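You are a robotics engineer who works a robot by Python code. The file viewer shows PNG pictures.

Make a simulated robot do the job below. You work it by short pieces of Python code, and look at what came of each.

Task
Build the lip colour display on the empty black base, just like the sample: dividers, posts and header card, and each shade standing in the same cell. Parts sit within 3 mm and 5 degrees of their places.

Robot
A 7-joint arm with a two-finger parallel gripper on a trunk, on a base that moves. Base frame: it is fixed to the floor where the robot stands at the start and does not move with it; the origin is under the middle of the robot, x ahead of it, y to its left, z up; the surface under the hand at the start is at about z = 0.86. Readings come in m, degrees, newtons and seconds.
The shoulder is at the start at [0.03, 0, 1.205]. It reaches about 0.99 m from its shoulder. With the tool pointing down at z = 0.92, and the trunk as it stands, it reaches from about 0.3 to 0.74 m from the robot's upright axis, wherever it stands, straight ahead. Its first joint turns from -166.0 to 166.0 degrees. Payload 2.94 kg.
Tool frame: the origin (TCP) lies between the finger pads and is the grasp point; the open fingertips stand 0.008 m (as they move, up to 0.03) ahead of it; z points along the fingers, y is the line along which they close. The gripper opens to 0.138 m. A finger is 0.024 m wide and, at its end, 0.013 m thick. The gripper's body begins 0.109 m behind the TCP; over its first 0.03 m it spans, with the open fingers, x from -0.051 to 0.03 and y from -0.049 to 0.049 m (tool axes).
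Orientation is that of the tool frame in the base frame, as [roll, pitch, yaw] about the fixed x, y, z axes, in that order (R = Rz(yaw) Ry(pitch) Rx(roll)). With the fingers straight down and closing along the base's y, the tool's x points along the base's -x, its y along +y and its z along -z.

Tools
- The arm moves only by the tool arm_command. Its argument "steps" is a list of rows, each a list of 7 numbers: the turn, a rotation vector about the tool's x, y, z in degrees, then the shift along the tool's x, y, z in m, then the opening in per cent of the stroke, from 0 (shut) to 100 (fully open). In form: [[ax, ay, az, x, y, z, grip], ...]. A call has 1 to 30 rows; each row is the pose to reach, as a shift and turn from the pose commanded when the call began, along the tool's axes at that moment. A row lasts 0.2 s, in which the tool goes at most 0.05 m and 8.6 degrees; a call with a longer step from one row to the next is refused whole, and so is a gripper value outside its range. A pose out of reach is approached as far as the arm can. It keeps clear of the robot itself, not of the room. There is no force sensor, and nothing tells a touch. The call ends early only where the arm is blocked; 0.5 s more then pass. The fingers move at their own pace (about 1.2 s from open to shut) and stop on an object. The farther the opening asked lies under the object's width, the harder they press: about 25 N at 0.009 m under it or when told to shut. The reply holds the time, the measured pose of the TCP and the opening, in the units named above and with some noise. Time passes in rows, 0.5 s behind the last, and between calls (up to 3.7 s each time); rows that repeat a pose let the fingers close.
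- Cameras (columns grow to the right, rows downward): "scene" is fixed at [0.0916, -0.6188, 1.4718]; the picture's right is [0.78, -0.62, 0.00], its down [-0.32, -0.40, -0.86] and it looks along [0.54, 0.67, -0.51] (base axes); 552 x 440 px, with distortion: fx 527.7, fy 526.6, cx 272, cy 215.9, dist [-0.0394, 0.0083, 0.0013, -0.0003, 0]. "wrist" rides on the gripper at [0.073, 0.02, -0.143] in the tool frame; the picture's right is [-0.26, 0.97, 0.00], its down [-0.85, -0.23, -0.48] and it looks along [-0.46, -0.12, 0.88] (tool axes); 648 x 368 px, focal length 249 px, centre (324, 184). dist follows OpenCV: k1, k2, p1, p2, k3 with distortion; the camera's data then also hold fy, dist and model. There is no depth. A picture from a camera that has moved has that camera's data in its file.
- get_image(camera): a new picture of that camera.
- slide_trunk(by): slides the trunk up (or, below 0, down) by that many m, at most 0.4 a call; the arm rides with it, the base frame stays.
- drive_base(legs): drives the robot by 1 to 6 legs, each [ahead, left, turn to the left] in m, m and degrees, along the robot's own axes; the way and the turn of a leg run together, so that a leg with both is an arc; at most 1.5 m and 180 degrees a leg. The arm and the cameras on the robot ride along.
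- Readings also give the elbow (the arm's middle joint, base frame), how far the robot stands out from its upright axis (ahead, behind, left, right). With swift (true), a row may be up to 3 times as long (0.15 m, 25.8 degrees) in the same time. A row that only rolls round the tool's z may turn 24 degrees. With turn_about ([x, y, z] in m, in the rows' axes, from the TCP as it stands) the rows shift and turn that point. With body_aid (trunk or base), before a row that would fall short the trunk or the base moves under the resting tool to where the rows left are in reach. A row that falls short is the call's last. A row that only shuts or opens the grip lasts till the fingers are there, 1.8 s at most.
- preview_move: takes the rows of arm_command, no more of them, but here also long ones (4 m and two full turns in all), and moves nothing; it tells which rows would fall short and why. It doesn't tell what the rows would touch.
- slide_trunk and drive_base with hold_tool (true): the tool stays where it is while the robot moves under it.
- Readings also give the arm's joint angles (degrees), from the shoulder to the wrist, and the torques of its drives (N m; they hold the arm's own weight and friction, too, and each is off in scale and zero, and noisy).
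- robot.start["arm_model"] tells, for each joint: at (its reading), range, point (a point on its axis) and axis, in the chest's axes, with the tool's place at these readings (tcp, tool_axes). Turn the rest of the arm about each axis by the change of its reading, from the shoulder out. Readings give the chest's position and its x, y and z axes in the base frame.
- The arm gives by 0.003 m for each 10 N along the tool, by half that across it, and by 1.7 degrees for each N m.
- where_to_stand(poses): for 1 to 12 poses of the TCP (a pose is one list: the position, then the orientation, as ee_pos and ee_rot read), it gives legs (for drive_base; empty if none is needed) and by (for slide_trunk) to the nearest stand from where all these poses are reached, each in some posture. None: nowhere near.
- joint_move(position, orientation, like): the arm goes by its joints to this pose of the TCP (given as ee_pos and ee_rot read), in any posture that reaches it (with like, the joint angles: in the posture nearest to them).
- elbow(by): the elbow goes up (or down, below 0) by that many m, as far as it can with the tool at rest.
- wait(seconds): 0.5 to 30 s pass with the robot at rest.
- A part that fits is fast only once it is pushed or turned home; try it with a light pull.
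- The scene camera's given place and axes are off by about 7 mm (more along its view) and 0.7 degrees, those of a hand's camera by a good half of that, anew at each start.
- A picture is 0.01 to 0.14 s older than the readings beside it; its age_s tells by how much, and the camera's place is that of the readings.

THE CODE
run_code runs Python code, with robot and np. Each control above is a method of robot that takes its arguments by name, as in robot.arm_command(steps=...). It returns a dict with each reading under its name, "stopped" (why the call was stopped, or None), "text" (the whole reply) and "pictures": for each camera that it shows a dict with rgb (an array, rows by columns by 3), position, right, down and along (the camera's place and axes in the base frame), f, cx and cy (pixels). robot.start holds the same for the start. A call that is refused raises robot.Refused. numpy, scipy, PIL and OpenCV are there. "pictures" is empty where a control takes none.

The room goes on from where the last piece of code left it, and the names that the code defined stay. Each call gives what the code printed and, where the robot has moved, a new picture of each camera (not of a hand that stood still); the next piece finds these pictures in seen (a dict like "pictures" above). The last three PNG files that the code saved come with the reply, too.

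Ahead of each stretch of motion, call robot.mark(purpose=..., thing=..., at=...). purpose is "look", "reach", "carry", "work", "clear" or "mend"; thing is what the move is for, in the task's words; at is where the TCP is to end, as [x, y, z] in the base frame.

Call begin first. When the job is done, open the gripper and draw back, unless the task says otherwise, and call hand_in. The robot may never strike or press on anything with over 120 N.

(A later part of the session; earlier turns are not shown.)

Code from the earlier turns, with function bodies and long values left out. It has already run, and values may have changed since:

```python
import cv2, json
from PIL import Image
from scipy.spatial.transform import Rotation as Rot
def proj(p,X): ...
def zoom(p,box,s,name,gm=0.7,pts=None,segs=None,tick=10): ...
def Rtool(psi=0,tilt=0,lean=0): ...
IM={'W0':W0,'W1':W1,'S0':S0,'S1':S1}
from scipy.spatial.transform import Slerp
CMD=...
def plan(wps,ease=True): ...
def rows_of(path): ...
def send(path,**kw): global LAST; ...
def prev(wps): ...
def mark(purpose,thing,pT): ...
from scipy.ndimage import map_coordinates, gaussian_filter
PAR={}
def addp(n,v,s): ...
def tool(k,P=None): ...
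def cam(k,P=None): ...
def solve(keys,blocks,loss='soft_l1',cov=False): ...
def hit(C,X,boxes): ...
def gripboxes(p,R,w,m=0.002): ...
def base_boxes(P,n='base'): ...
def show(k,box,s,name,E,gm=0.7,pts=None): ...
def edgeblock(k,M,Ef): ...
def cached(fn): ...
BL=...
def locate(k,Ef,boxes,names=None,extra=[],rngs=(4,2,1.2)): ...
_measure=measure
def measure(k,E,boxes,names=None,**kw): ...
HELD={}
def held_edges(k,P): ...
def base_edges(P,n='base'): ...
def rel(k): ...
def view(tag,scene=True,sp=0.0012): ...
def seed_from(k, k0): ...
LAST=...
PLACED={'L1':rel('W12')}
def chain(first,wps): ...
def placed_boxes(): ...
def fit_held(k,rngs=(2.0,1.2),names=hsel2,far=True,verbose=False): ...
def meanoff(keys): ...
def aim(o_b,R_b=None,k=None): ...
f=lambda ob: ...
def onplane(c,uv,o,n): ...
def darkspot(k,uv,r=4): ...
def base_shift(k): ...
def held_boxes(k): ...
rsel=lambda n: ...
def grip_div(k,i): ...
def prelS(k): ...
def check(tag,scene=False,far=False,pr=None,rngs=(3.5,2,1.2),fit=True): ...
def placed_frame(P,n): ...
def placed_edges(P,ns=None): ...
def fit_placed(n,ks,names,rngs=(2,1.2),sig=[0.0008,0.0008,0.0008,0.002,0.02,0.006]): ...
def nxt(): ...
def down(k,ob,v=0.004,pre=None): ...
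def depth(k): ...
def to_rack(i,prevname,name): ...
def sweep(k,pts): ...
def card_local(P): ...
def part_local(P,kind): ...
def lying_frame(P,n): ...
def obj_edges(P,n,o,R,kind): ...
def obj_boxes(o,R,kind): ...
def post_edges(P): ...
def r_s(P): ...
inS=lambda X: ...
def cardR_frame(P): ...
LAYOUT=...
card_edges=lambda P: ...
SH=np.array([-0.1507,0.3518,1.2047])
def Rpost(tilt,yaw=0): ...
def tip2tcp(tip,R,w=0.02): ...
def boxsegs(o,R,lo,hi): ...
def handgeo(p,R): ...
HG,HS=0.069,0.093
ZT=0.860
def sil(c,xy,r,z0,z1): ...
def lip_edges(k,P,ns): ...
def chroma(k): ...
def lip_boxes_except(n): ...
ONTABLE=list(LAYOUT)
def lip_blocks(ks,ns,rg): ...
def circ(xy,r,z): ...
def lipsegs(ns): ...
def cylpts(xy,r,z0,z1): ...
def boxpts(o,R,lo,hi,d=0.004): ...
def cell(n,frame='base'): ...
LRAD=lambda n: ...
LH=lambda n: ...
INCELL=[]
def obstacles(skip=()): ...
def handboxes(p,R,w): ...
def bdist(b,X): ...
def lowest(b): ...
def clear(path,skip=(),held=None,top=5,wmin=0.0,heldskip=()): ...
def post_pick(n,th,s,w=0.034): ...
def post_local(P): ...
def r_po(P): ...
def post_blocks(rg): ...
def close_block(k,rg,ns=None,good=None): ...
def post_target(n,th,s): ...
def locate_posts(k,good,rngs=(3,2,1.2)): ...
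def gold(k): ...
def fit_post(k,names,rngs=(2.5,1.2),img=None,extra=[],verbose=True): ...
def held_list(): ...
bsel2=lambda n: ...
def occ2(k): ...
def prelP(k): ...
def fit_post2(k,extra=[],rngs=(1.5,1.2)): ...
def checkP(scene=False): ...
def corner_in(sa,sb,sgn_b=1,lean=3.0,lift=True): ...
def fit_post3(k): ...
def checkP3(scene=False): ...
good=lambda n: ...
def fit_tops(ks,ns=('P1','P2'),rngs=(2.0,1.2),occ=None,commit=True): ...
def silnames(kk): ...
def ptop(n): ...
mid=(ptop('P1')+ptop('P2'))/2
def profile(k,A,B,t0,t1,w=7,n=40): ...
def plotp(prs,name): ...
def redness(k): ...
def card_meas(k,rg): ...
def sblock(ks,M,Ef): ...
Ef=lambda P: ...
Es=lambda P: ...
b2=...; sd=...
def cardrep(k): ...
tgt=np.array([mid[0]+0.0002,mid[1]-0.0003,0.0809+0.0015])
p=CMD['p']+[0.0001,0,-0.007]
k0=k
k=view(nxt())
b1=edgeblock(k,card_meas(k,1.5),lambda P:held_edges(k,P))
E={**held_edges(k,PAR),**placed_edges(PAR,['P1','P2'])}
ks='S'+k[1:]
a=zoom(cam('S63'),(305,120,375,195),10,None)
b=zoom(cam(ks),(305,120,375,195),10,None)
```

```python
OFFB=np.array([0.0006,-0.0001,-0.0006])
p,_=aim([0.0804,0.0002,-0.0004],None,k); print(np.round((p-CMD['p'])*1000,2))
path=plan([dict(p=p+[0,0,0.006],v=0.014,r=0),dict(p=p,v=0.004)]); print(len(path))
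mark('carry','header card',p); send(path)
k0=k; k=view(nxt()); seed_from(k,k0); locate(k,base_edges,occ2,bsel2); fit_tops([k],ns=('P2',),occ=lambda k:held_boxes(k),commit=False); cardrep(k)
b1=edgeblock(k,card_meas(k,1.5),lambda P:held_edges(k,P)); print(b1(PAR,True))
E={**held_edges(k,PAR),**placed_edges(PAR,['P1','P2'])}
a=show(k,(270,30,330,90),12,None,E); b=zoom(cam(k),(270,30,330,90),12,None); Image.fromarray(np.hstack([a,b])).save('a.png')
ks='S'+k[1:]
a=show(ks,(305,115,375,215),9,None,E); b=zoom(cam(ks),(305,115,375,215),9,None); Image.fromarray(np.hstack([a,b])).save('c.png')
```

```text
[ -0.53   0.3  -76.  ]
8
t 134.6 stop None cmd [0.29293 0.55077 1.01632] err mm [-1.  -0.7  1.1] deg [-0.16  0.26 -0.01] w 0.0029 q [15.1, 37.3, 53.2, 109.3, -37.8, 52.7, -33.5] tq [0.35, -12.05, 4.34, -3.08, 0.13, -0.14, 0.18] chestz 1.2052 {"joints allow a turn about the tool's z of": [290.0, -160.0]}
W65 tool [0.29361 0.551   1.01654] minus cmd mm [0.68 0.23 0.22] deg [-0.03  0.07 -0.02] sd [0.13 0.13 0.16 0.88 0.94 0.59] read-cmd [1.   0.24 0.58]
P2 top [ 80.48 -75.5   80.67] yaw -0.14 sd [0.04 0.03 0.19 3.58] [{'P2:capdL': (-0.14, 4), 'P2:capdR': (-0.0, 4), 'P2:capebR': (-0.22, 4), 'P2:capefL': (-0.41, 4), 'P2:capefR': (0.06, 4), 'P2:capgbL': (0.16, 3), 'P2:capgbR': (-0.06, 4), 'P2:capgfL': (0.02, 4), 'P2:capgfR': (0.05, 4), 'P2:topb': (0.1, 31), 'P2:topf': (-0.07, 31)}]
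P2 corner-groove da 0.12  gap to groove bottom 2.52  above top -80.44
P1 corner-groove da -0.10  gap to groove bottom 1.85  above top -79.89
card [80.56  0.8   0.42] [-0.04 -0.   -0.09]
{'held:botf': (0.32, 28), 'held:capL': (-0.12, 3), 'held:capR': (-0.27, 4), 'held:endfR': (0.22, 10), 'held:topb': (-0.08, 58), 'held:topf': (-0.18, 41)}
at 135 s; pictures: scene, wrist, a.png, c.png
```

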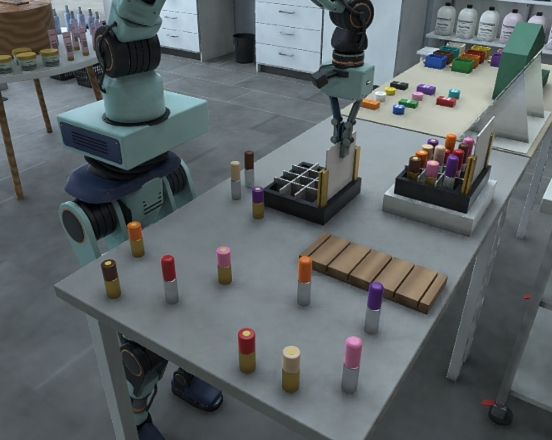

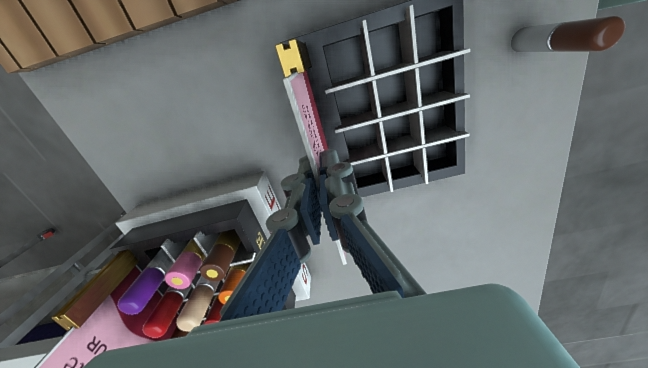

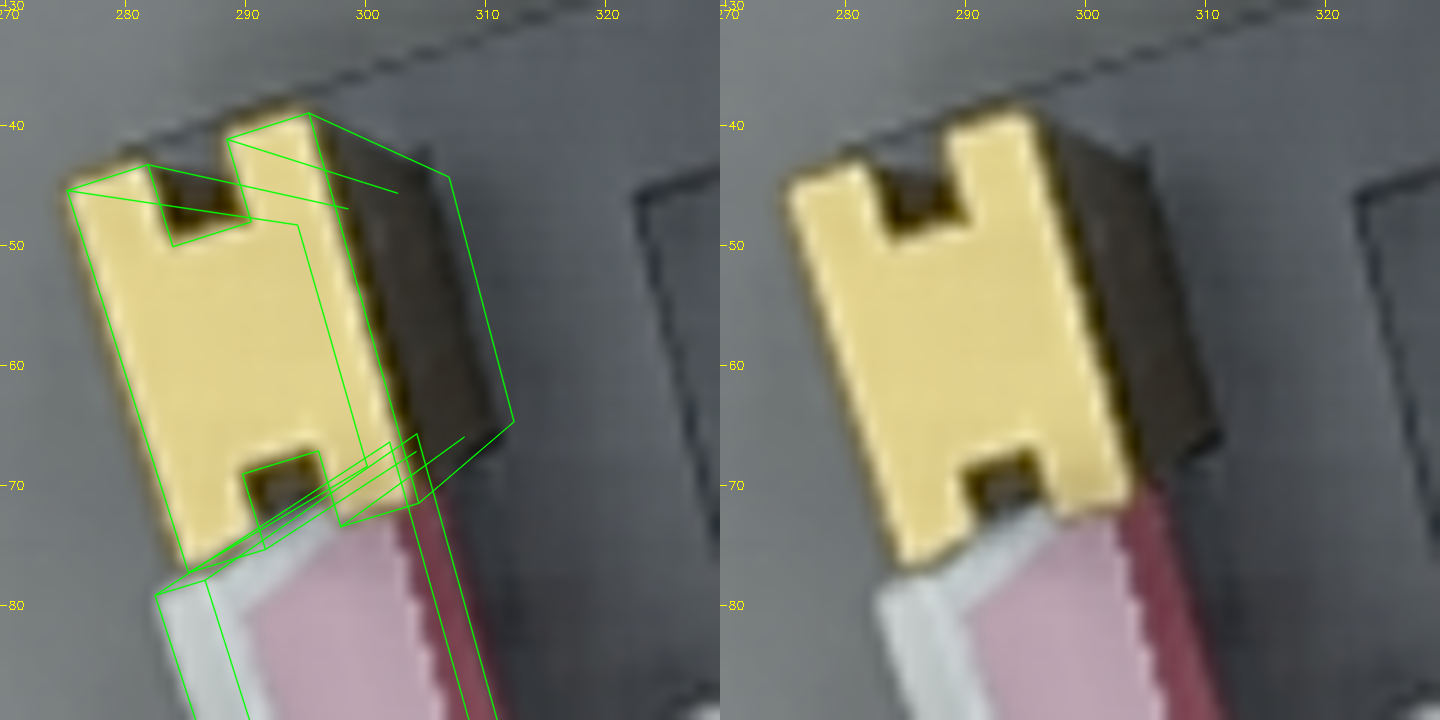

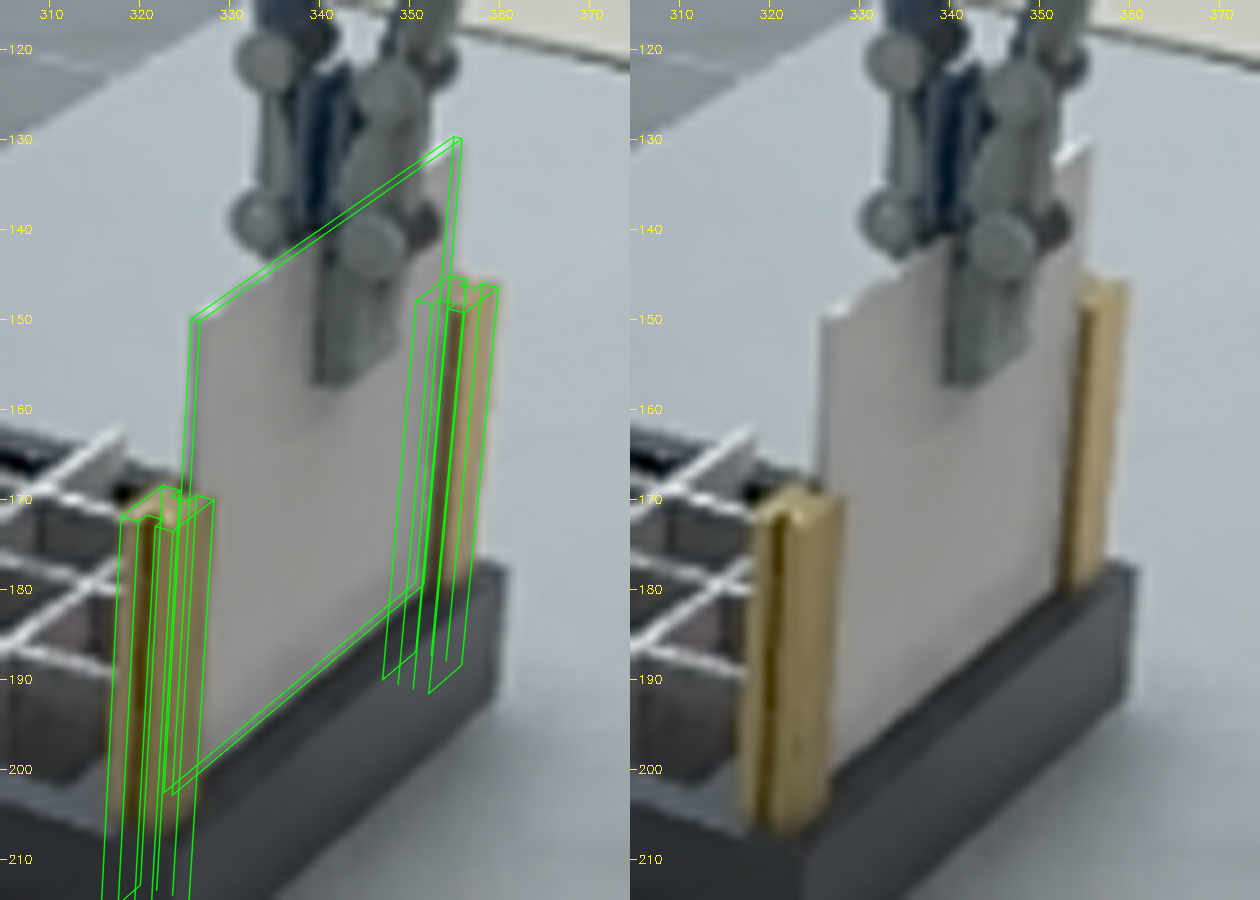

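```python
def labelled(kk,box,s,frame='samp'):
    im=zoom(cam(kk),box,s,None).copy(); x0,y0=box[:2]
    for n in LAYOUT:
        X=cell(n,frame)+[0,0,LH(n)-0.0274]; uv=(proj(cam(kk),X)-[x0,y0]+.5)*s-.5
        cv2.circle(im,(int(uv[0]),int(uv[1])),3,(0,255,0),-1); cv2.putText(im,n,(int(uv[0])-25,int(uv[1])+16),0,0.5,(0,255,255),1,cv2.LINE_AA)
    return im
Image.fromarray(labelled('W62',(100,150,300,345),5)).save('a.png')
Image.fromarray(labelled('S65',(385,105,505,230),8)).save('b.png')
q0=np.array(LAST['joint angles'])
for n in LAYOUT:
    xy=PAR['lip'+n]; d=xy-SH[:2]; az=np.degrees(np.arctan2(d[1],d[0])); out=[]
    for tl in(-15,-10,-5,0,5,10):
        R=Rtool(az,tl); res=[]
        for dz in(0,0.10):
            p=np.r_[xy,ZT+LH(n)-0.008+dz]-R[:,2]*0.019
            r=robot.preview_move(steps=[[float(x) for x in rows_of([(p,R,0.04)])[0]]]); res.append('ok' if 'every row is in reach' in r['text'] else '--')
        out.append('%d:%s'%(tl,'/'.join(res)))
    print(n,round(np.linalg.norm(d),3),round(az),out)
```

```text
brownG 0.404 -50 ['-15:ok/ok', '-10:ok/ok', '-5:ok/ok', '0:ok/ok', '5:ok/ok', '10:ok/ok']
orangeG 0.28 -43 ['-15:ok/ok', '-10:ok/ok', '-5:ok/ok', '0:--/ok', '5:--/--', '10:--/--']
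beigeG 0.706 -26 ['-15:--/--', '-10:--/--', '-5:ok/ok', '0:ok/ok', '5:ok/ok', '10:ok/ok']
purpleG 0.324 11 ['-15:ok/ok', '-10:ok/ok', '-5:ok/ok', '0:ok/ok', '5:ok/ok', '10:--/--']
pinkG 0.434 -22 ['-15:ok/ok', '-10:ok/ok', '-5:ok/ok', '0:ok/ok', '5:ok/ok', '10:ok/ok']
beigeS 0.248 24 ['-15:ok/ok', '-10:ok/ok', '-5:--/ok', '0:--/--', '5:--/--', '10:--/--']
redG 0.643 -29 ['-15:ok/ok', '-10:ok/ok', '-5:ok/ok', '0:ok/ok', '5:ok/ok', '10:ok/ok']
orangeS 0.57 -13 ['-15:ok/ok', '-10:ok/ok', '-5:ok/ok', '0:ok/ok', '5:ok/ok', '10:ok/ok']
purpleS 0.695 -11 ['-15:--/--', '-10:--/--', '-5:ok/ok', '0:ok/ok', '5:ok/ok', '10:ok/ok']
redS 0.444 -36 ['-15:ok/ok', '-10:ok/ok', '-5:ok/ok', '0:ok/ok', '5:ok/ok', '10:ok/ok']
brownS 0.274 38 ['-15:ok/ok', '-10:ok/ok', '-5:ok/ok', '0:--/ok', '5:--/--', '10:--/--']
pinkS 0.754 -20 ['-15:--/--', '-10:--/--', '-5:--/--', '0:--/--', '5:ok/ok', '10:ok/ok']
at 135 s; pictures: scene, wrist, a.png, b.png
```

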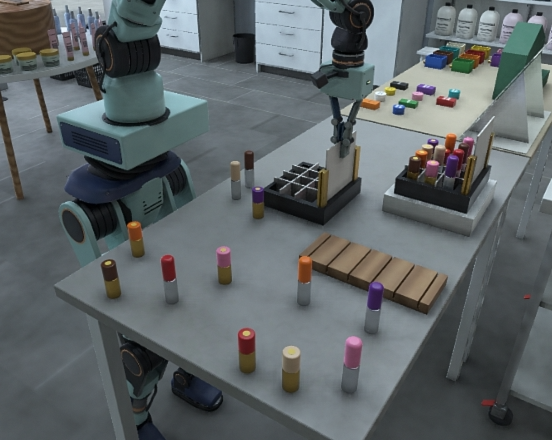

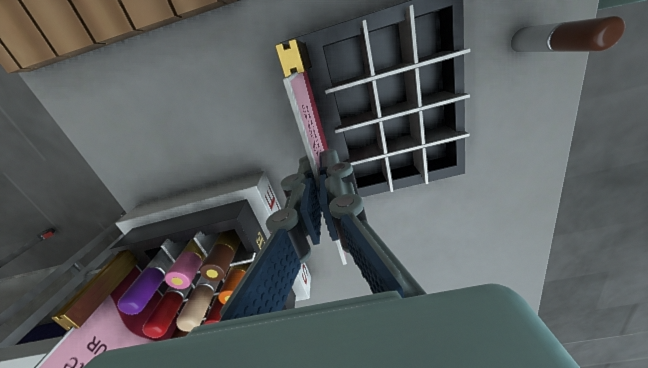

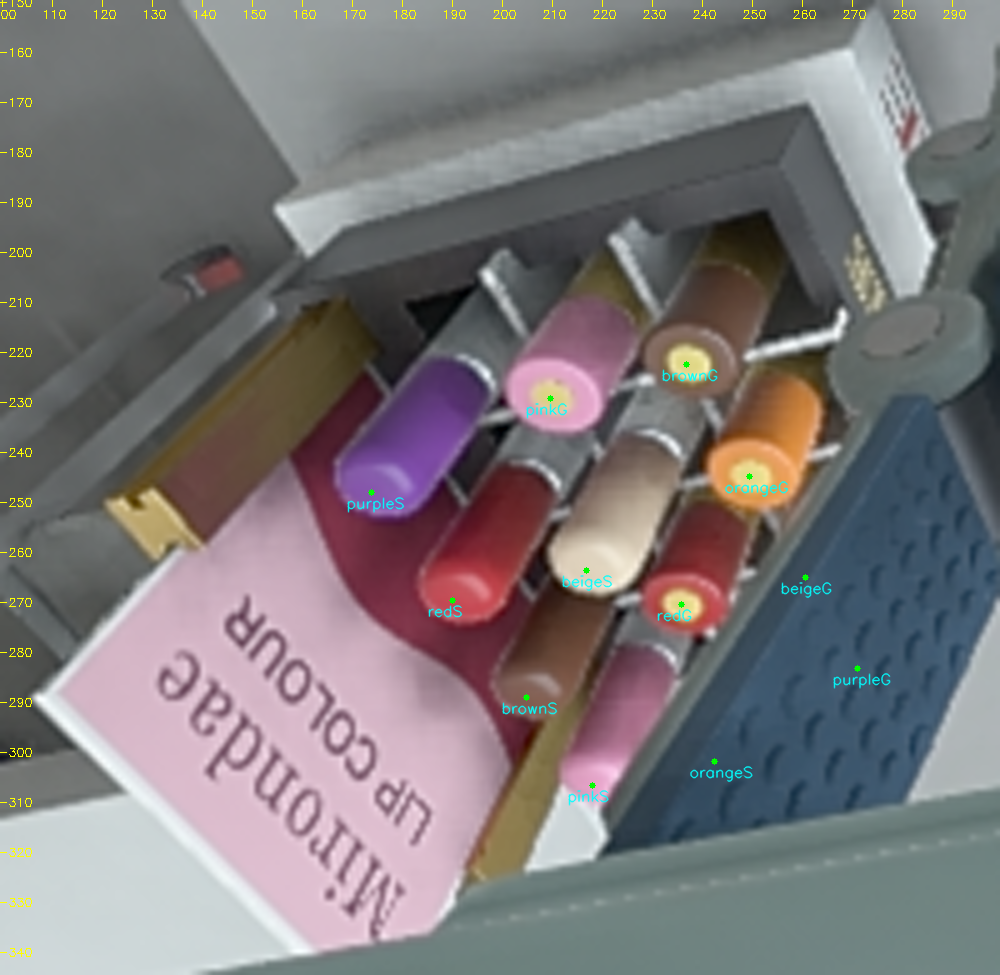

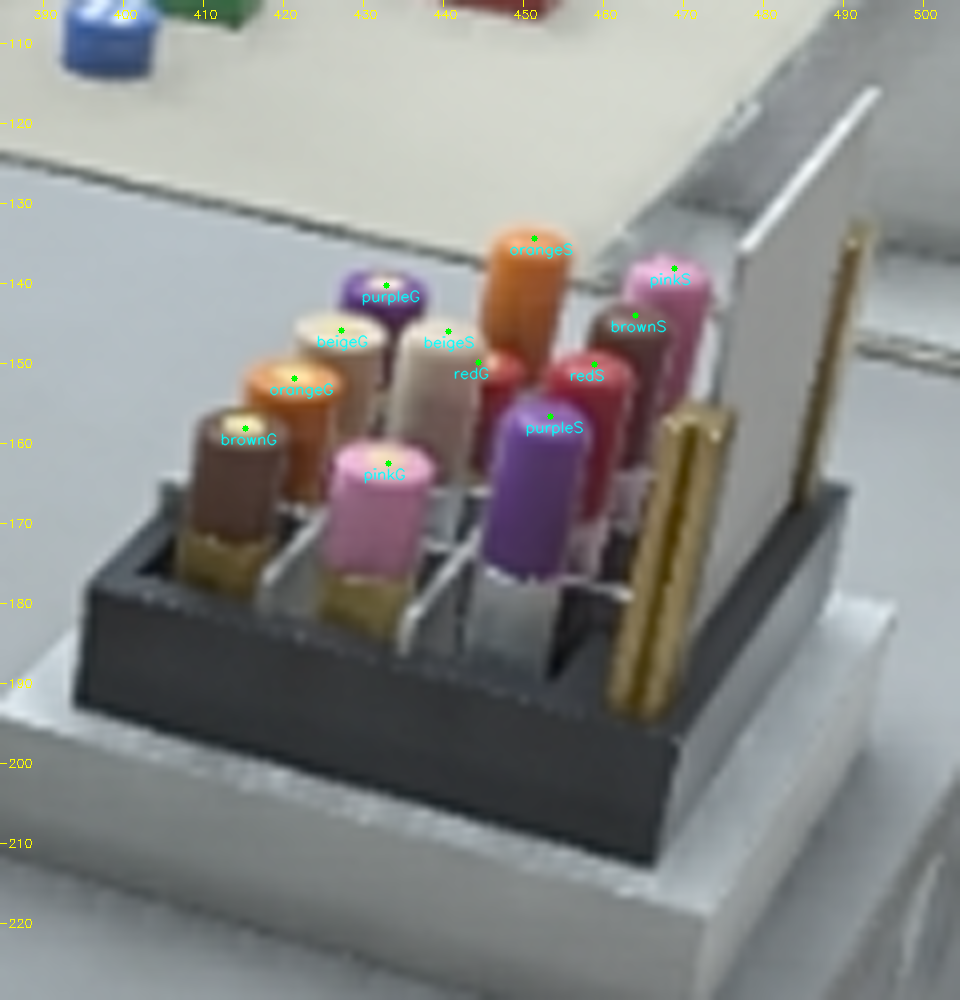

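```python
PLACED['C1']=rel(k); HELD.clear(); addp('plC1',np.zeros(6),[0.001,0.001,0.0005,0.005,0.02,0.01])
p0,R0=CMD['p'].copy(),CMD['R'].copy()
path=chain([(p0,R0,0.016)],[dict(p=p0+[0,0,0.058],v=0.03,g=0.022)])
clear(path)
mark('clear','header card',path[-1][0]); send(path)
k0=k; k=view(nxt()); seed_from(k,k0); locate(k,base_edges,occ2,bsel2)
E=placed_edges(PAR,['P1','P2','C1'])
a=show(k,(260,30,380,260),5,None,E); b=zoom(cam(k),(260,30,380,260),5,None); Image.fromarray(np.hstack([a,b])).save('a.png')
```

```text
clearance mm: [('C1', np.float64(5.7), 'tip+', 0.0), ('P1', np.float64(53.7), 'tip+', 0.0), ('P2', np.float64(54.8), 'tip+', 0.0), ('S2', np.float64(75.0), 'tip+', 0.0), ('S1', np.float64(78.3), 'tip+', 0.0)]
t 136.3 stop None cmd [0.29293 0.55077 1.07432] err mm [0.3 0.8 0.3] deg [-0.05  0.17 -0.01] w 0.0222 q [19.4, 32.6, 59.0, 106.6, -32.6, 59.4, -37.3] tq [-0.32, -12.1, 3.86, -4.78, -0.1, -0.04, 0.22] chestz 1.2052 {"joints allow a turn about the tool's z of": [240.0, -160.0]}
W66 tool [0.29363 0.55075 1.07369] minus cmd mm [ 0.7  -0.02 -0.63] deg [ 0.1   0.01 -0.07] sd [0.19 0.19 0.2  0.93 0.96 0.66] read-cmd [1.42 0.1  0.28]
at 136 s; pictures: scene, wrist, a.png
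```

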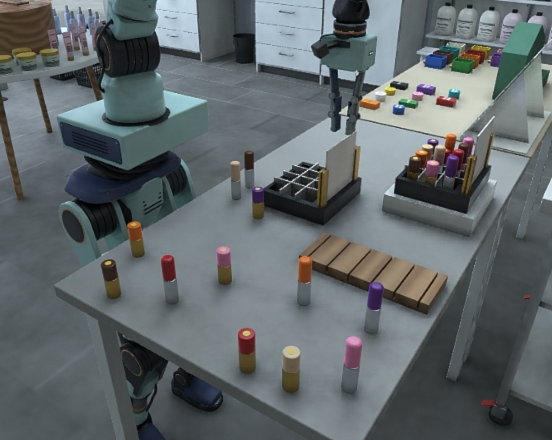

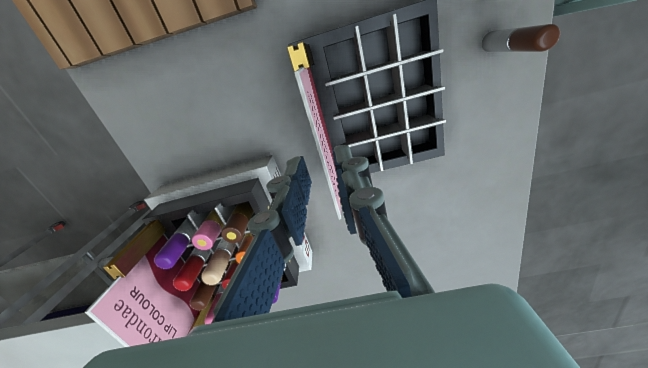

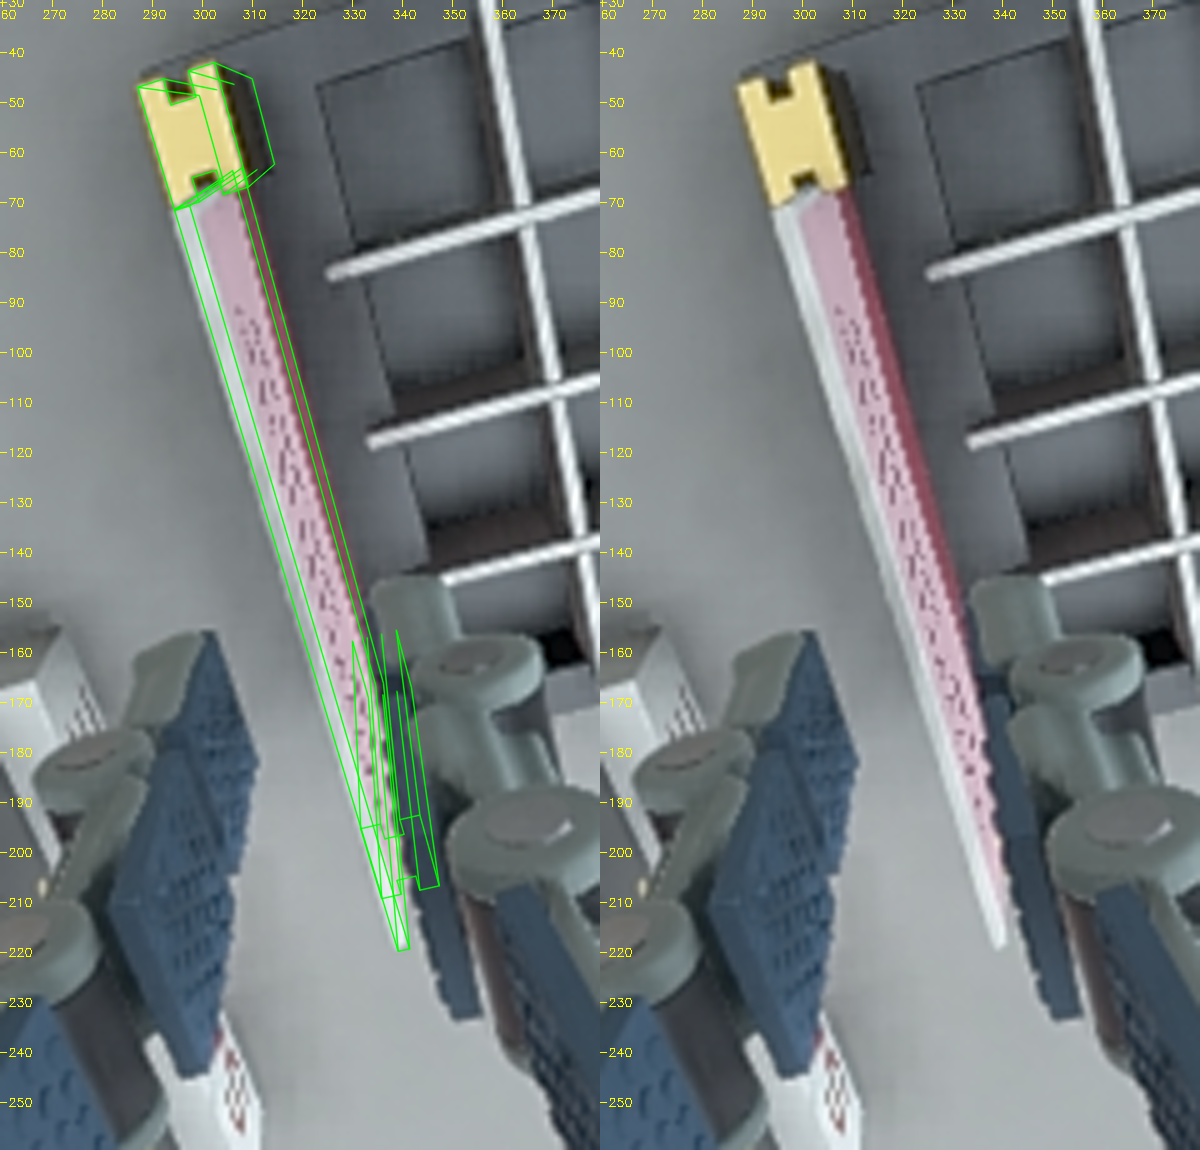

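```python
FLOOR=-0.0278; DEP=0.020; WOPEN=0.044
def gaps(path,skip=(),held=None):
    O=obstacles(skip); cen={k:(v.mean(0),np.linalg.norm(v-v.mean(0),axis=1).max()) for k,v in O.items()}
    dense=[]
    for a,b in zip(path[:-1],path[1:]):
        m=max(1,int(np.ceil(np.linalg.norm(a[0]-b[0])/0.012))); sl=Slerp([0,1],Rot.from_matrix([a[1],b[1]]))
        dense+=[(a[0]+(b[0]-a[0])*f,sl(f).as_matrix(),a[2]+(b[2]-a[2])*f) for f in np.arange(m)/m]
    out=[]
    for p,R,w in dense+[path[-1]]:
        B=handboxes(p,R,w if held is None else 0.024); best=(0.03,'','')
        if held is not None: B['held']=(p+R@held[0],R@held[1],held[2],held[3])
        for on,X in O.items():
            if np.linalg.norm(cen[on][0]-p)-cen[on][1]>0.35: continue
            for bn,b in B.items():
                bc=b[0]+b[1]@((np.array(b[2])+b[3])/2)
                if np.linalg.norm(cen[on][0]-bc)-cen[on][1]-np.linalg.norm(np.array(b[3])-b[2])/2>best[0]: continue
                d=bdist(b,X)
                if d<best[0]: best=(d,on,bn)
        out.append((p,)+best)
    return out
def arc(p1,R1,g1,z0,z1,v0=0.03,v1=0.025,last=None,via=None,straight0=0.0,straight1=0.0,g0=None):
    """up from here to z0, across to above p1 at z1, down to p1"""
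    p0,R0=CMD['p'],CMD['R']; wp=[]; g0=CMD['g'] if g0 is None else g0
    if z0>p0[2]+0.004: wp.append(dict(p=[p0[0],p0[1],z0],v=v0,g=g0,r=min(0.04,max(0.002,z0-p0[2]-straight0))))
    if via is not None: wp.append(dict(p=via,R=Slerp([0,1],Rot.from_matrix([R0,R1]))(np.linalg.norm(via[:2]-p0[:2])/(np.linalg.norm(via[:2]-p0[:2])+np.linalg.norm(via[:2]-p1[:2]))).as_matrix(),g=(g0+g1)/2,r=0.06))
    wp.append(dict(p=[p1[0],p1[1],z1],R=R1,g=g1,r=min(0.04,max(0.002,z1-p1[2]-straight1))))
    if last: wp+=[dict(p=p1+[0,0,last],v=v1,r=0),dict(p=p1,v=0.006)]
    else: wp.append(dict(p=p1,v=v1))
    return wp
def worst(G,p0,p1,need=0.016):
    # margin of the transit part; near the ends what the straight way in or out leaves is enough
    w=(9,)
    for p,d,on,bn in G:
        h=min(np.linalg.norm((p-p0)[:2]),np.linalg.norm((p-p1)[:2]))
        if h<0.0012: continue
        m=d-min(need,0.004+h*0.8)
        if m<w[0]: w=(m,round(d*1000,1),on,bn,np.round(p,3))
    return w
def choose(p1,R1,g1,z0s,z1s,held=None,skip=(),vias=(None,),**kw):
    p0=CMD['p']; c=[]
    for via in vias:
        for z0 in z0s:
            for z1 in z1s:
                v=None if via is None else np.r_[via[:2],max(z0,z1) if len(via)<3 else via[2]]
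                wp=arc(p1,R1,g1,z0,z1,via=v,**kw); P=np.array([p0]+[w['p'] for w in wp]); c.append((np.linalg.norm(np.diff(P,axis=0),axis=1).sum(),z0,z1,via,wp))
    best=None
    for L,z0,z1,via,wp in sorted(c,key=lambda t:t[0]):
        path=plan(wp); G=gaps([(p0,CMD['R'],CMD['g'])]+path,skip,held); w=worst(G,p0,p1)
        if best is None or w[0]>best[0][0]: best=(w,z0,z1,via,wp,path,G)
        if w[0]>=0: break
    w,z0,z1,via,wp,path,G=best; m=min(G,key=lambda t:t[1])
    print('z0 %.3f z1 %.3f via'%(z0,z1),via,'rows',len(path),'transit',w[1:],'OK' if w[0]>=0 else 'TIGHT','| least',round(m[1]*1000,1),m[2:],np.round(m[0],3))
    return wp,path,w[0]>=0
def grasp_pose(n,psi,tilt):
    R=Rtool(psi,tilt); return np.r_[PAR['lip'+n],ZT+LH(n)-DEP/2]-R[:,2]*(0.030-DEP/2),R
def plan_reach(n,psi,tilt=0,off=(0.0007,-0.0003,-0.0003),vias=(None,)):
    p,R=grasp_pose(n,psi,tilt); p=p-np.array(off); z=CMD['p'][2]
    wp,path,ok=choose(p,R,WOPEN,[z,z+0.02,z+0.04],[p[2]+d for d in(0.05,0.065,0.08,0.1,0.12)],vias=vias,straight1=0.028,v1=0.022)
    prev(wp); return path,ok
import time; t0=time.time()
print(HG,HS)
n='purpleG'; path,ok=plan_reach(n,90); print(time.time()-t0)
for p,R,w in path: print(np.round(p,3),round(w,3))
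```

```text
0.069 0.093
z0 1.094 z1 1.019 via None rows 10 transit (np.float64(18.6), 'C1', 'tip-', array([0.255, 0.51 , 1.072])) OK | least 9.1 ('purpleG', 'tip-') [0.166 0.415 0.939]
10 rows: every row is in reach
1.4108788967132568
[0.293 0.55  1.088] 0.022
[0.268 0.524 1.08 ] 0.026
[0.242 0.496 1.064] 0.031
[0.216 0.468 1.049] 0.035
[0.189 0.44  1.033] 0.04
[0.171 0.42  1.009] 0.044
[0.167 0.415 0.99 ] 0.044
[0.166 0.415 0.97 ] 0.044
[0.166 0.415 0.949] 0.044
[0.166 0.415 0.939] 0.044
at 136 s; pictures: scene, wrist
```

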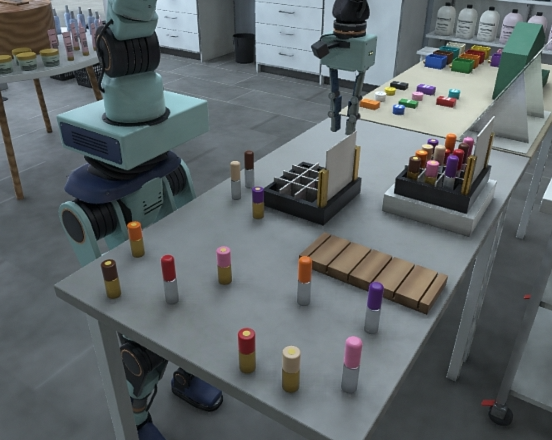

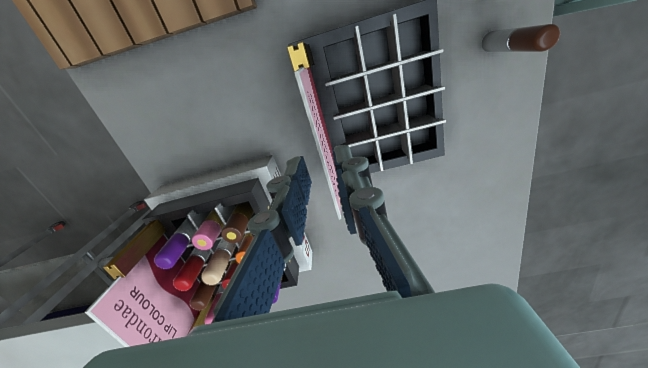

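```python
NAME=lambda n:('short ' if n[-1]=='G' else 'tall ')+n[:-1]+' lip colour'
def do_reach(n,path):
    mark('reach',NAME(n),path[-1][0]); send(path); return view(nxt())
k=do_reach(n,path); print(k)
segs=lipsegs([n]); a=zoom(cam(k),(280,90,380,210),7,None,segs=segs); b=zoom(cam(k),(280,90,380,210),7,None); Image.fromarray(np.hstack([a,b])).save('a.png')
```

```text
t 138.8 stop None cmd [0.16617 0.41463 0.9393 ] err mm [-1.4 -1.2  0. ] deg [-0.1 -0.   0.1] w 0.0446 q [29.7, 26.8, 46.0, 142.5, -48.0, 26.1, -32.2] tq [-0.12, -9.63, 1.73, -1.36, -0.07, -0.03, 0.22] chestz 1.2039 {"joints allow a turn about the tool's z of": [310.0, -160.0]}
W67
at 139 s; pictures: scene, wrist, a.png
```

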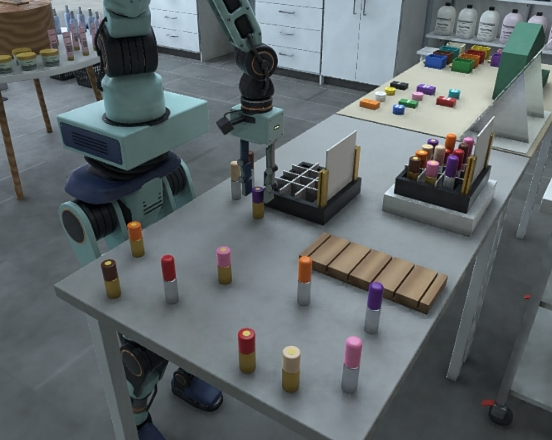

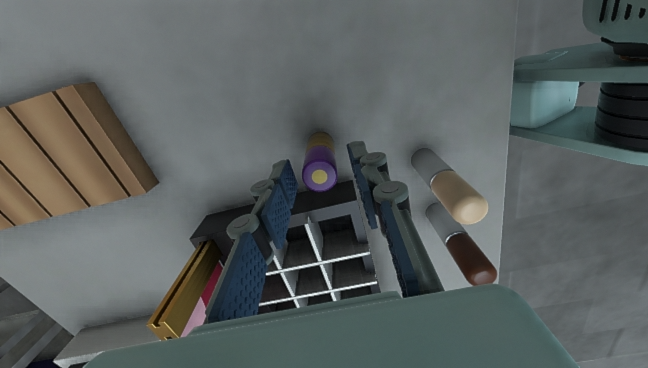

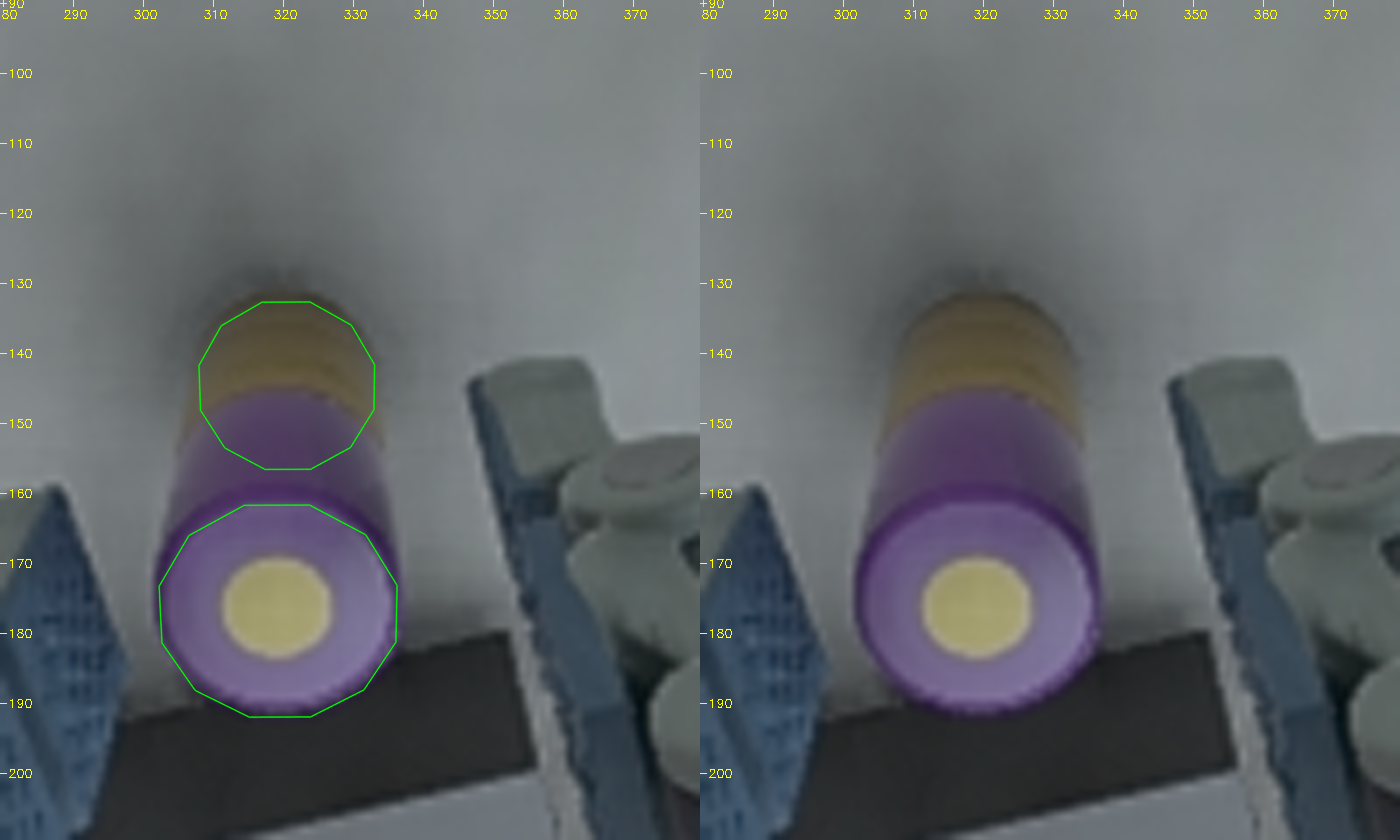

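```python
addp('gdim',[0.0123,0.0056,0.034,0.069,0.0123,0.0015],[0.0004,0.001,0.004,0.001,0.0005,0.001])   # cap r, dot r, joint height, height, foot r, rounding
addp('sdim',[0.0110,0.0056,0.046,0.093,0.0105,0.0050],[0.0004,0.001,0.004,0.001,0.0008,0.002])
def lipcurves(P,n,o,u,C):
    rc,rd,zj,h,rf,ro=P['gdim' if n[-1]=='G' else 'sdim']
    d=C-o; e1=d-u*(d@u); D=np.linalg.norm(e1); e1/=D; e2=np.cross(u,e1); out={}
    def ring(r,z,a): a=np.radians(a)[:,None]; return o+u*z+r*(np.cos(a)*e1+np.sin(a)*e2),-np.sin(a)*e1+np.cos(a)*e2
    if n[-1]=='G': out['dot']=ring(rd,h,np.arange(0,360,15.))
    out['joint']=ring(rc,zj,np.arange(-55,56,10.)); out['foot']=ring(rf,0.0003,np.arange(-60,61,10.))
    X,T=ring(rc-ro,h-ro,np.arange(105,256,10.)); V=X-C; N=np.cross(T,V); N/=np.linalg.norm(N,axis=1)[:,None]; N*=np.sign(((X-(o+u*(h-ro)))*N).sum(1))[:,None]; out['top']=(X+ro*N,T)
    for s in(-1,1):
        for nm,r,zs in(('cap',rc,np.linspace(zj+0.004,h-ro-0.002,9)),('low',rf,np.linspace(0.005,zj-0.005,6))):
            c=min(r/D,0.99); out[nm+'%+d'%s]=(o+r*(c*e1+s*np.sqrt(1-c*c)*e2)+zs[:,None]*u,np.tile(u,(len(zs),1)))
    return out
def lipmeas(k,cv,boxes,rng,names=None,thr=7):
    c=cam(k); F=IM[k]['f32']; H,W=F.shape[:2]; M=[]
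    for nm,(X,T) in cv.items():
        if names and not names(nm): continue
        uv=proj(c,X); tg=proj(c,X+T*1e-4)-uv; tg/=np.linalg.norm(tg,axis=1)[:,None]; nr=np.stack([-tg[:,1],tg[:,0]],1)
        ok=(uv[:,0]>5)&(uv[:,0]<W-6)&(uv[:,1]>5)&(uv[:,1]<H-6)&~hit(c['position'],X,boxes)
        if k[0]=='W': ok&=uv[:,1]<np.interp(uv[:,0],[0,80,110,185,195,395,470,510,580,648],[400,362,343,330,322,286,281,280,366,500])
        s=np.arange(-rng-1.7,rng+1.71,0.1); Q=uv[:,None,None,:]+s[None,:,None,None]*nr[:,None,None,:]+np.array([-.8,0,.8])[None,None,:,None]*tg[:,None,None,:]
        pr=np.stack([map_coordinates(F[...,i],[Q[...,1],Q[...,0]],order=1).mean(2) for i in range(3)],-1); gd=np.zeros(pr.shape[:2]); gd[:,7:-7]=np.linalg.norm(pr[:,14:]-pr[:,:-14],axis=-1)
        for i in np.where(ok)[0]:
            q=gd[i]; j=np.where(np.abs(s)<=rng,q*np.exp(-0.5*(s/(1.5*rng))**2),-1).argmax()
            while 0<j<len(s)-1 and max(q[j-1],q[j+1])>q[j]: j+=1 if q[j+1]>q[j-1] else -1
            if q[j]<thr or abs(s[j])>rng: continue
            lo=hi=j
            while lo>0 and q[lo-1]>0.6*q[j] and j-lo<12: lo-=1
            while hi<len(s)-1 and q[hi+1]>0.6*q[j] and hi-j<12: hi+=1
            wq=q[lo:hi+1]-0.6*q[j]; M.append((nm,i,uv[i]+nr[i]*(wq*s[lo:hi+1]).sum()/wq.sum(),nr[i],float(np.hypot(0.3,6/q[j]))))
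    return M
def lipblock(k,M,cvf):
    uv=np.array([m[2] for m in M]); nr=np.array([m[3] for m in M]); sg=np.array([m[4] for m in M]); nms=np.array([m[0] for m in M])
    def f(P,raw=False):
        cv=cvf(P); r=((proj(cam(k,P),np.array([cv[m[0]][0][m[1]] for m in M]))-uv)*nr).sum(1)
        return {str(a):(round(float(np.median(r[nms==a])),2),int((nms==a).sum())) for a in sorted(set(nms))} if raw else r/sg
    return f
def occl(k,n):
    kk='W'+k[1:]; B=base_boxes(PAR)+gripboxes(*tool(kk),IM[kk]['rd']['gripper_width'],m=0.0012)+placed_boxes()+lip_boxes_except(n)
    for m in INCELL:
        if m!=n: B.append((cell(m),np.eye(3),[-.013,-.013,-0.027],[.013,.013,LH(m)-0.026]))
    return B
def fit_lip(k,n,o,u,sig=(0.003,0.003,0.0005,0.002,0.002),rngs=(3.5,2,1.3),extra=[],names=None,pic=None,box=None):
    """foot point o and axis u (T frame) of lipstick n from view k; the tilt turns about the top"""
    addp('lf',np.zeros(5),sig); h=LH(n)
    def fr(P): d=P['lf']; v=u+np.array([d[3],d[4],0]); v=v/np.linalg.norm(v); return o+d[:3]+(u-v)*(h-0.01),v
    cvf=lambda P:lipcurves(P,n,*fr(P),cam(k,P)['position']); B=occl(k,n)
    for i,rg in enumerate(rngs):
        M=lipmeas(k,cvf(PAR),B,rg,names); b=lipblock(k,M,cvf); sd=solve(['lf']+(extra if i else []),[b],loss='cauchy')
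    o1,u1=fr(PAR); print(' fit',n,'shift',np.round(PAR['lf'][:3]*1000,2),'sd',np.round(sd['lf'][:3]*1000,2),'lean deg',np.round(np.degrees(u1[:2]),2),b(PAR,True))
    if pic is not None:
        X=np.vstack([v[0] for v in cvf(PAR).values()]); uv=proj(cam(k),X); c=((uv.min(0)+uv.max(0))/2).astype(int); box=box or (max(0,c[0]-45),max(0,c[1]-50),max(0,c[0]-45)+90,max(0,c[1]-50)+100)
        im=zoom(cam(k),box,7,None).copy()
        for q in uv: cv2.circle(im,tuple(np.round(((q-box[:2]+.5)*7-.5)*16).astype(int).tolist()),24,(0,255,0),-1,cv2.LINE_AA,4)
        for m in M: cv2.circle(im,tuple(np.round(((m[2]-box[:2]+.5)*7-.5)*16).astype(int).tolist()),20,(255,0,0),-1,cv2.LINE_AA,4)
        Image.fromarray(np.hstack([im,zoom(cam(k),box,7,None)])).save(pic)
    return o1,u1
locate(k,base_edges,occ2,bsel2); print(BL[k](PAR,True))
Z=np.array([0,0,1.])
o,u=fit_lip(k,n,np.r_[PAR['lip'+n],ZT],Z,extra=['gdim'],pic='a.png'); print(PAR['gdim'],o)
p,R=tool(k); print('grip point in tool',np.round(R.T@(o+u*(LH(n)-DEP/2)-p)*1000,2))
```

```text
W67 tool [0.16611 0.41488 0.93784] minus cmd mm [-0.06  0.25 -1.46] deg [-0.2   0.06  0.08] sd [0.1  0.15 0.21 0.95 0.88 0.74] read-cmd [-0.11  0.62 -2.28]
{'base:iF': (0.11, 7), 'base:iR': (-0.07, 18), 'base:oB': (-0.02, 3), 'base:oR': (0.07, 28), 'base:tF': (-0.34, 4), 'base:tR': (0.01, 16)}
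 fit purpleG shift [-0.02 -1.21  0.09] sd [0.09 0.27 0.49] lean deg [-0.06  0.06] {'cap+1': (-0.02, 9), 'cap-1': (-0.09, 9), 'dot': (-0.01, 24), 'foot': (-0.04, 13), 'joint': (0.04, 10), 'low+1': (-0.05, 6), 'low-1': (-0.13, 6), 'top': (-0.04, 16)}
[0.01234 0.00545 0.03988 0.06994 0.0125  0.00259] [0.16692 0.41306 0.86009]
grip point in tool [ 1.7  -0.76 18.76]
at 139 s; pictures: a.png
```

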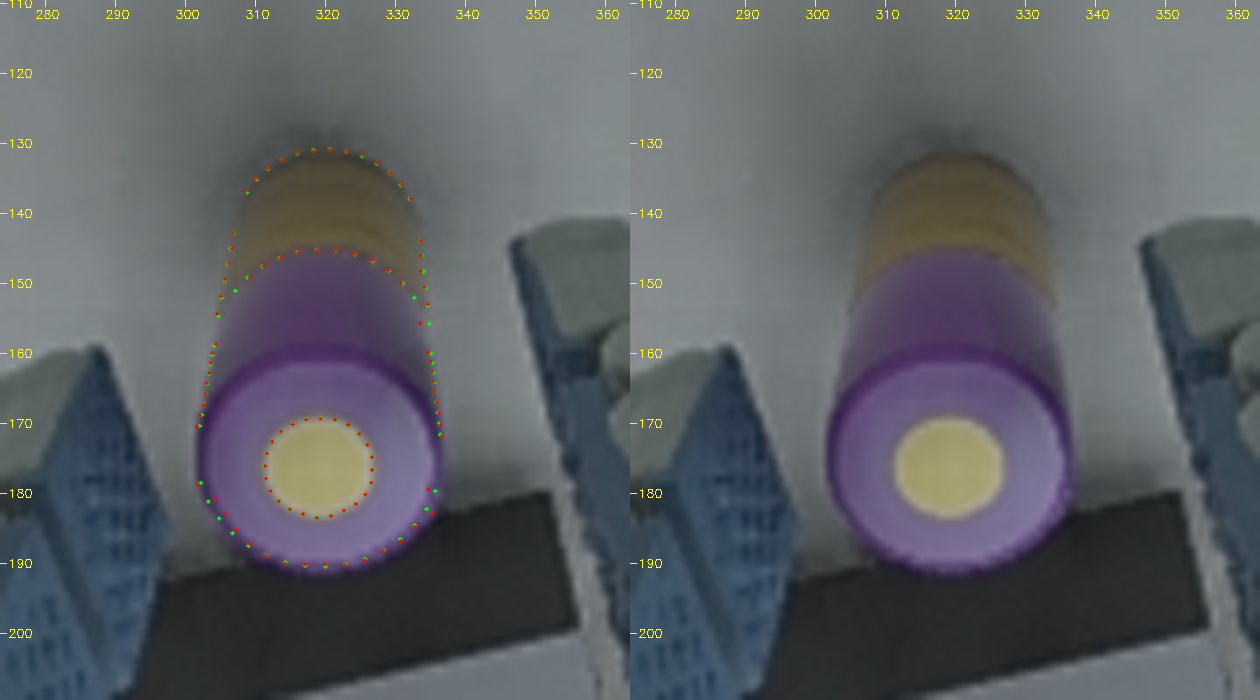

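```python
HG=0.070; ZT=0.859
PAR['gdim'][:]=[0.01235,0.00545,0.040,0.070,0.0125,0.002]
LN=lambda n:(lambda nm:nm!='top') if n[-1]=='G' else None
LIP={}
def see_table(k,n,pic=None,extra=[]):
    o,u=fit_lip(k,n,np.r_[PAR['lip'+n],ZT],Z,names=LN(n),pic=pic,extra=extra); PAR['lip'+n]=o[:2].copy(); p,R=tool(k)
    e=R.T@(o+u*(LH(n)-DEP/2)-p); print(' grip point in tool',np.round(e*1000,2),'foot',np.round(o,4)); return e
def do_close(n,e,pic='a.png'):
    d=np.array([e[0] if abs(e[0])>0.001 else 0,e[1] if abs(e[1])>0.0005 else 0,0]); d=CMD['R']@d; d[2]=0
    p=CMD['p']+d; gw=2*LRAD(n)-0.0075; mark('reach',NAME(n),p)
    send([(p,CMD['R'],2*LRAD(n)+0.004),(p,CMD['R'],gw)])
    k=view(nxt()); o,u=fit_lip(k,n,np.r_[PAR['lip'+n],ZT],Z,sig=(0.003,0.003,0.0003,0.004,0.004),names=LN(n),pic=pic)
    pt,R=tool(k); LIP.clear(); LIP.update(n=n,o=R.T@(o-pt),u=R.T@u,tilt=np.degrees(np.arctan2(-(CMD['R'].T@Z)[0],-(CMD['R'].T@Z)[2])),zc=CMD['p'][2])
    print(' held: foot in tool',np.round(LIP['o']*1000,2),'axis',np.round(LIP['u'],4),'tool-cmd',np.round((pt-CMD['p'])*1000,2)); ONTABLE.remove(n); return k
e=see_table(k,n)
k=do_close(n,e)
```

```text
fit purpleG shift [ 0.07 -1.02  0.56] sd [0.06 0.15 0.36] lean deg [-0.03  0.09] {'cap+1': (-0.02, 9), 'cap-1': (-0.03, 9), 'dot': (-0.02, 24), 'foot': (-0.06, 13), 'joint': (-0.0, 10), 'low+1': (-0.07, 6), 'low-1': (-0.09, 6)}
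 grip point in tool [ 1.51 -0.84 18.29] foot [0.167  0.4132 0.8596]
t 139.5 stop None cmd [0.16702 0.41312 0.9393 ] err mm [0.1 0.4 0.2] deg [-0.3  0.1  0.2] w 0.0257 q [30.0, 26.9, 46.1, 142.3, -47.8, 26.4, -32.7] tq [0.53, -9.06, 2.27, -2.02, -0.01, -0.03, 0.2] chestz 1.2039 {"joints allow a turn about the tool's z of": [320.0, -160.0]}
 fit purpleG shift [1.13 0.68 0.17] sd [0.07 0.13 0.28] lean deg [-0.1   0.21] {'cap+1': (-0.18, 7), 'dot': (-0.01, 24), 'foot': (-0.01, 13), 'joint': (-0.1, 10), 'low+1': (-0.06, 6), 'low-1': (-0.1, 1)}
 held: foot in tool [ 0.42 -0.08 79.76] axis [ 0.0012  0.0026 -1.    ] tool-cmd [ 1.18  1.37 -0.38]
at 140 s; pictures: scene, wrist, a.png
```

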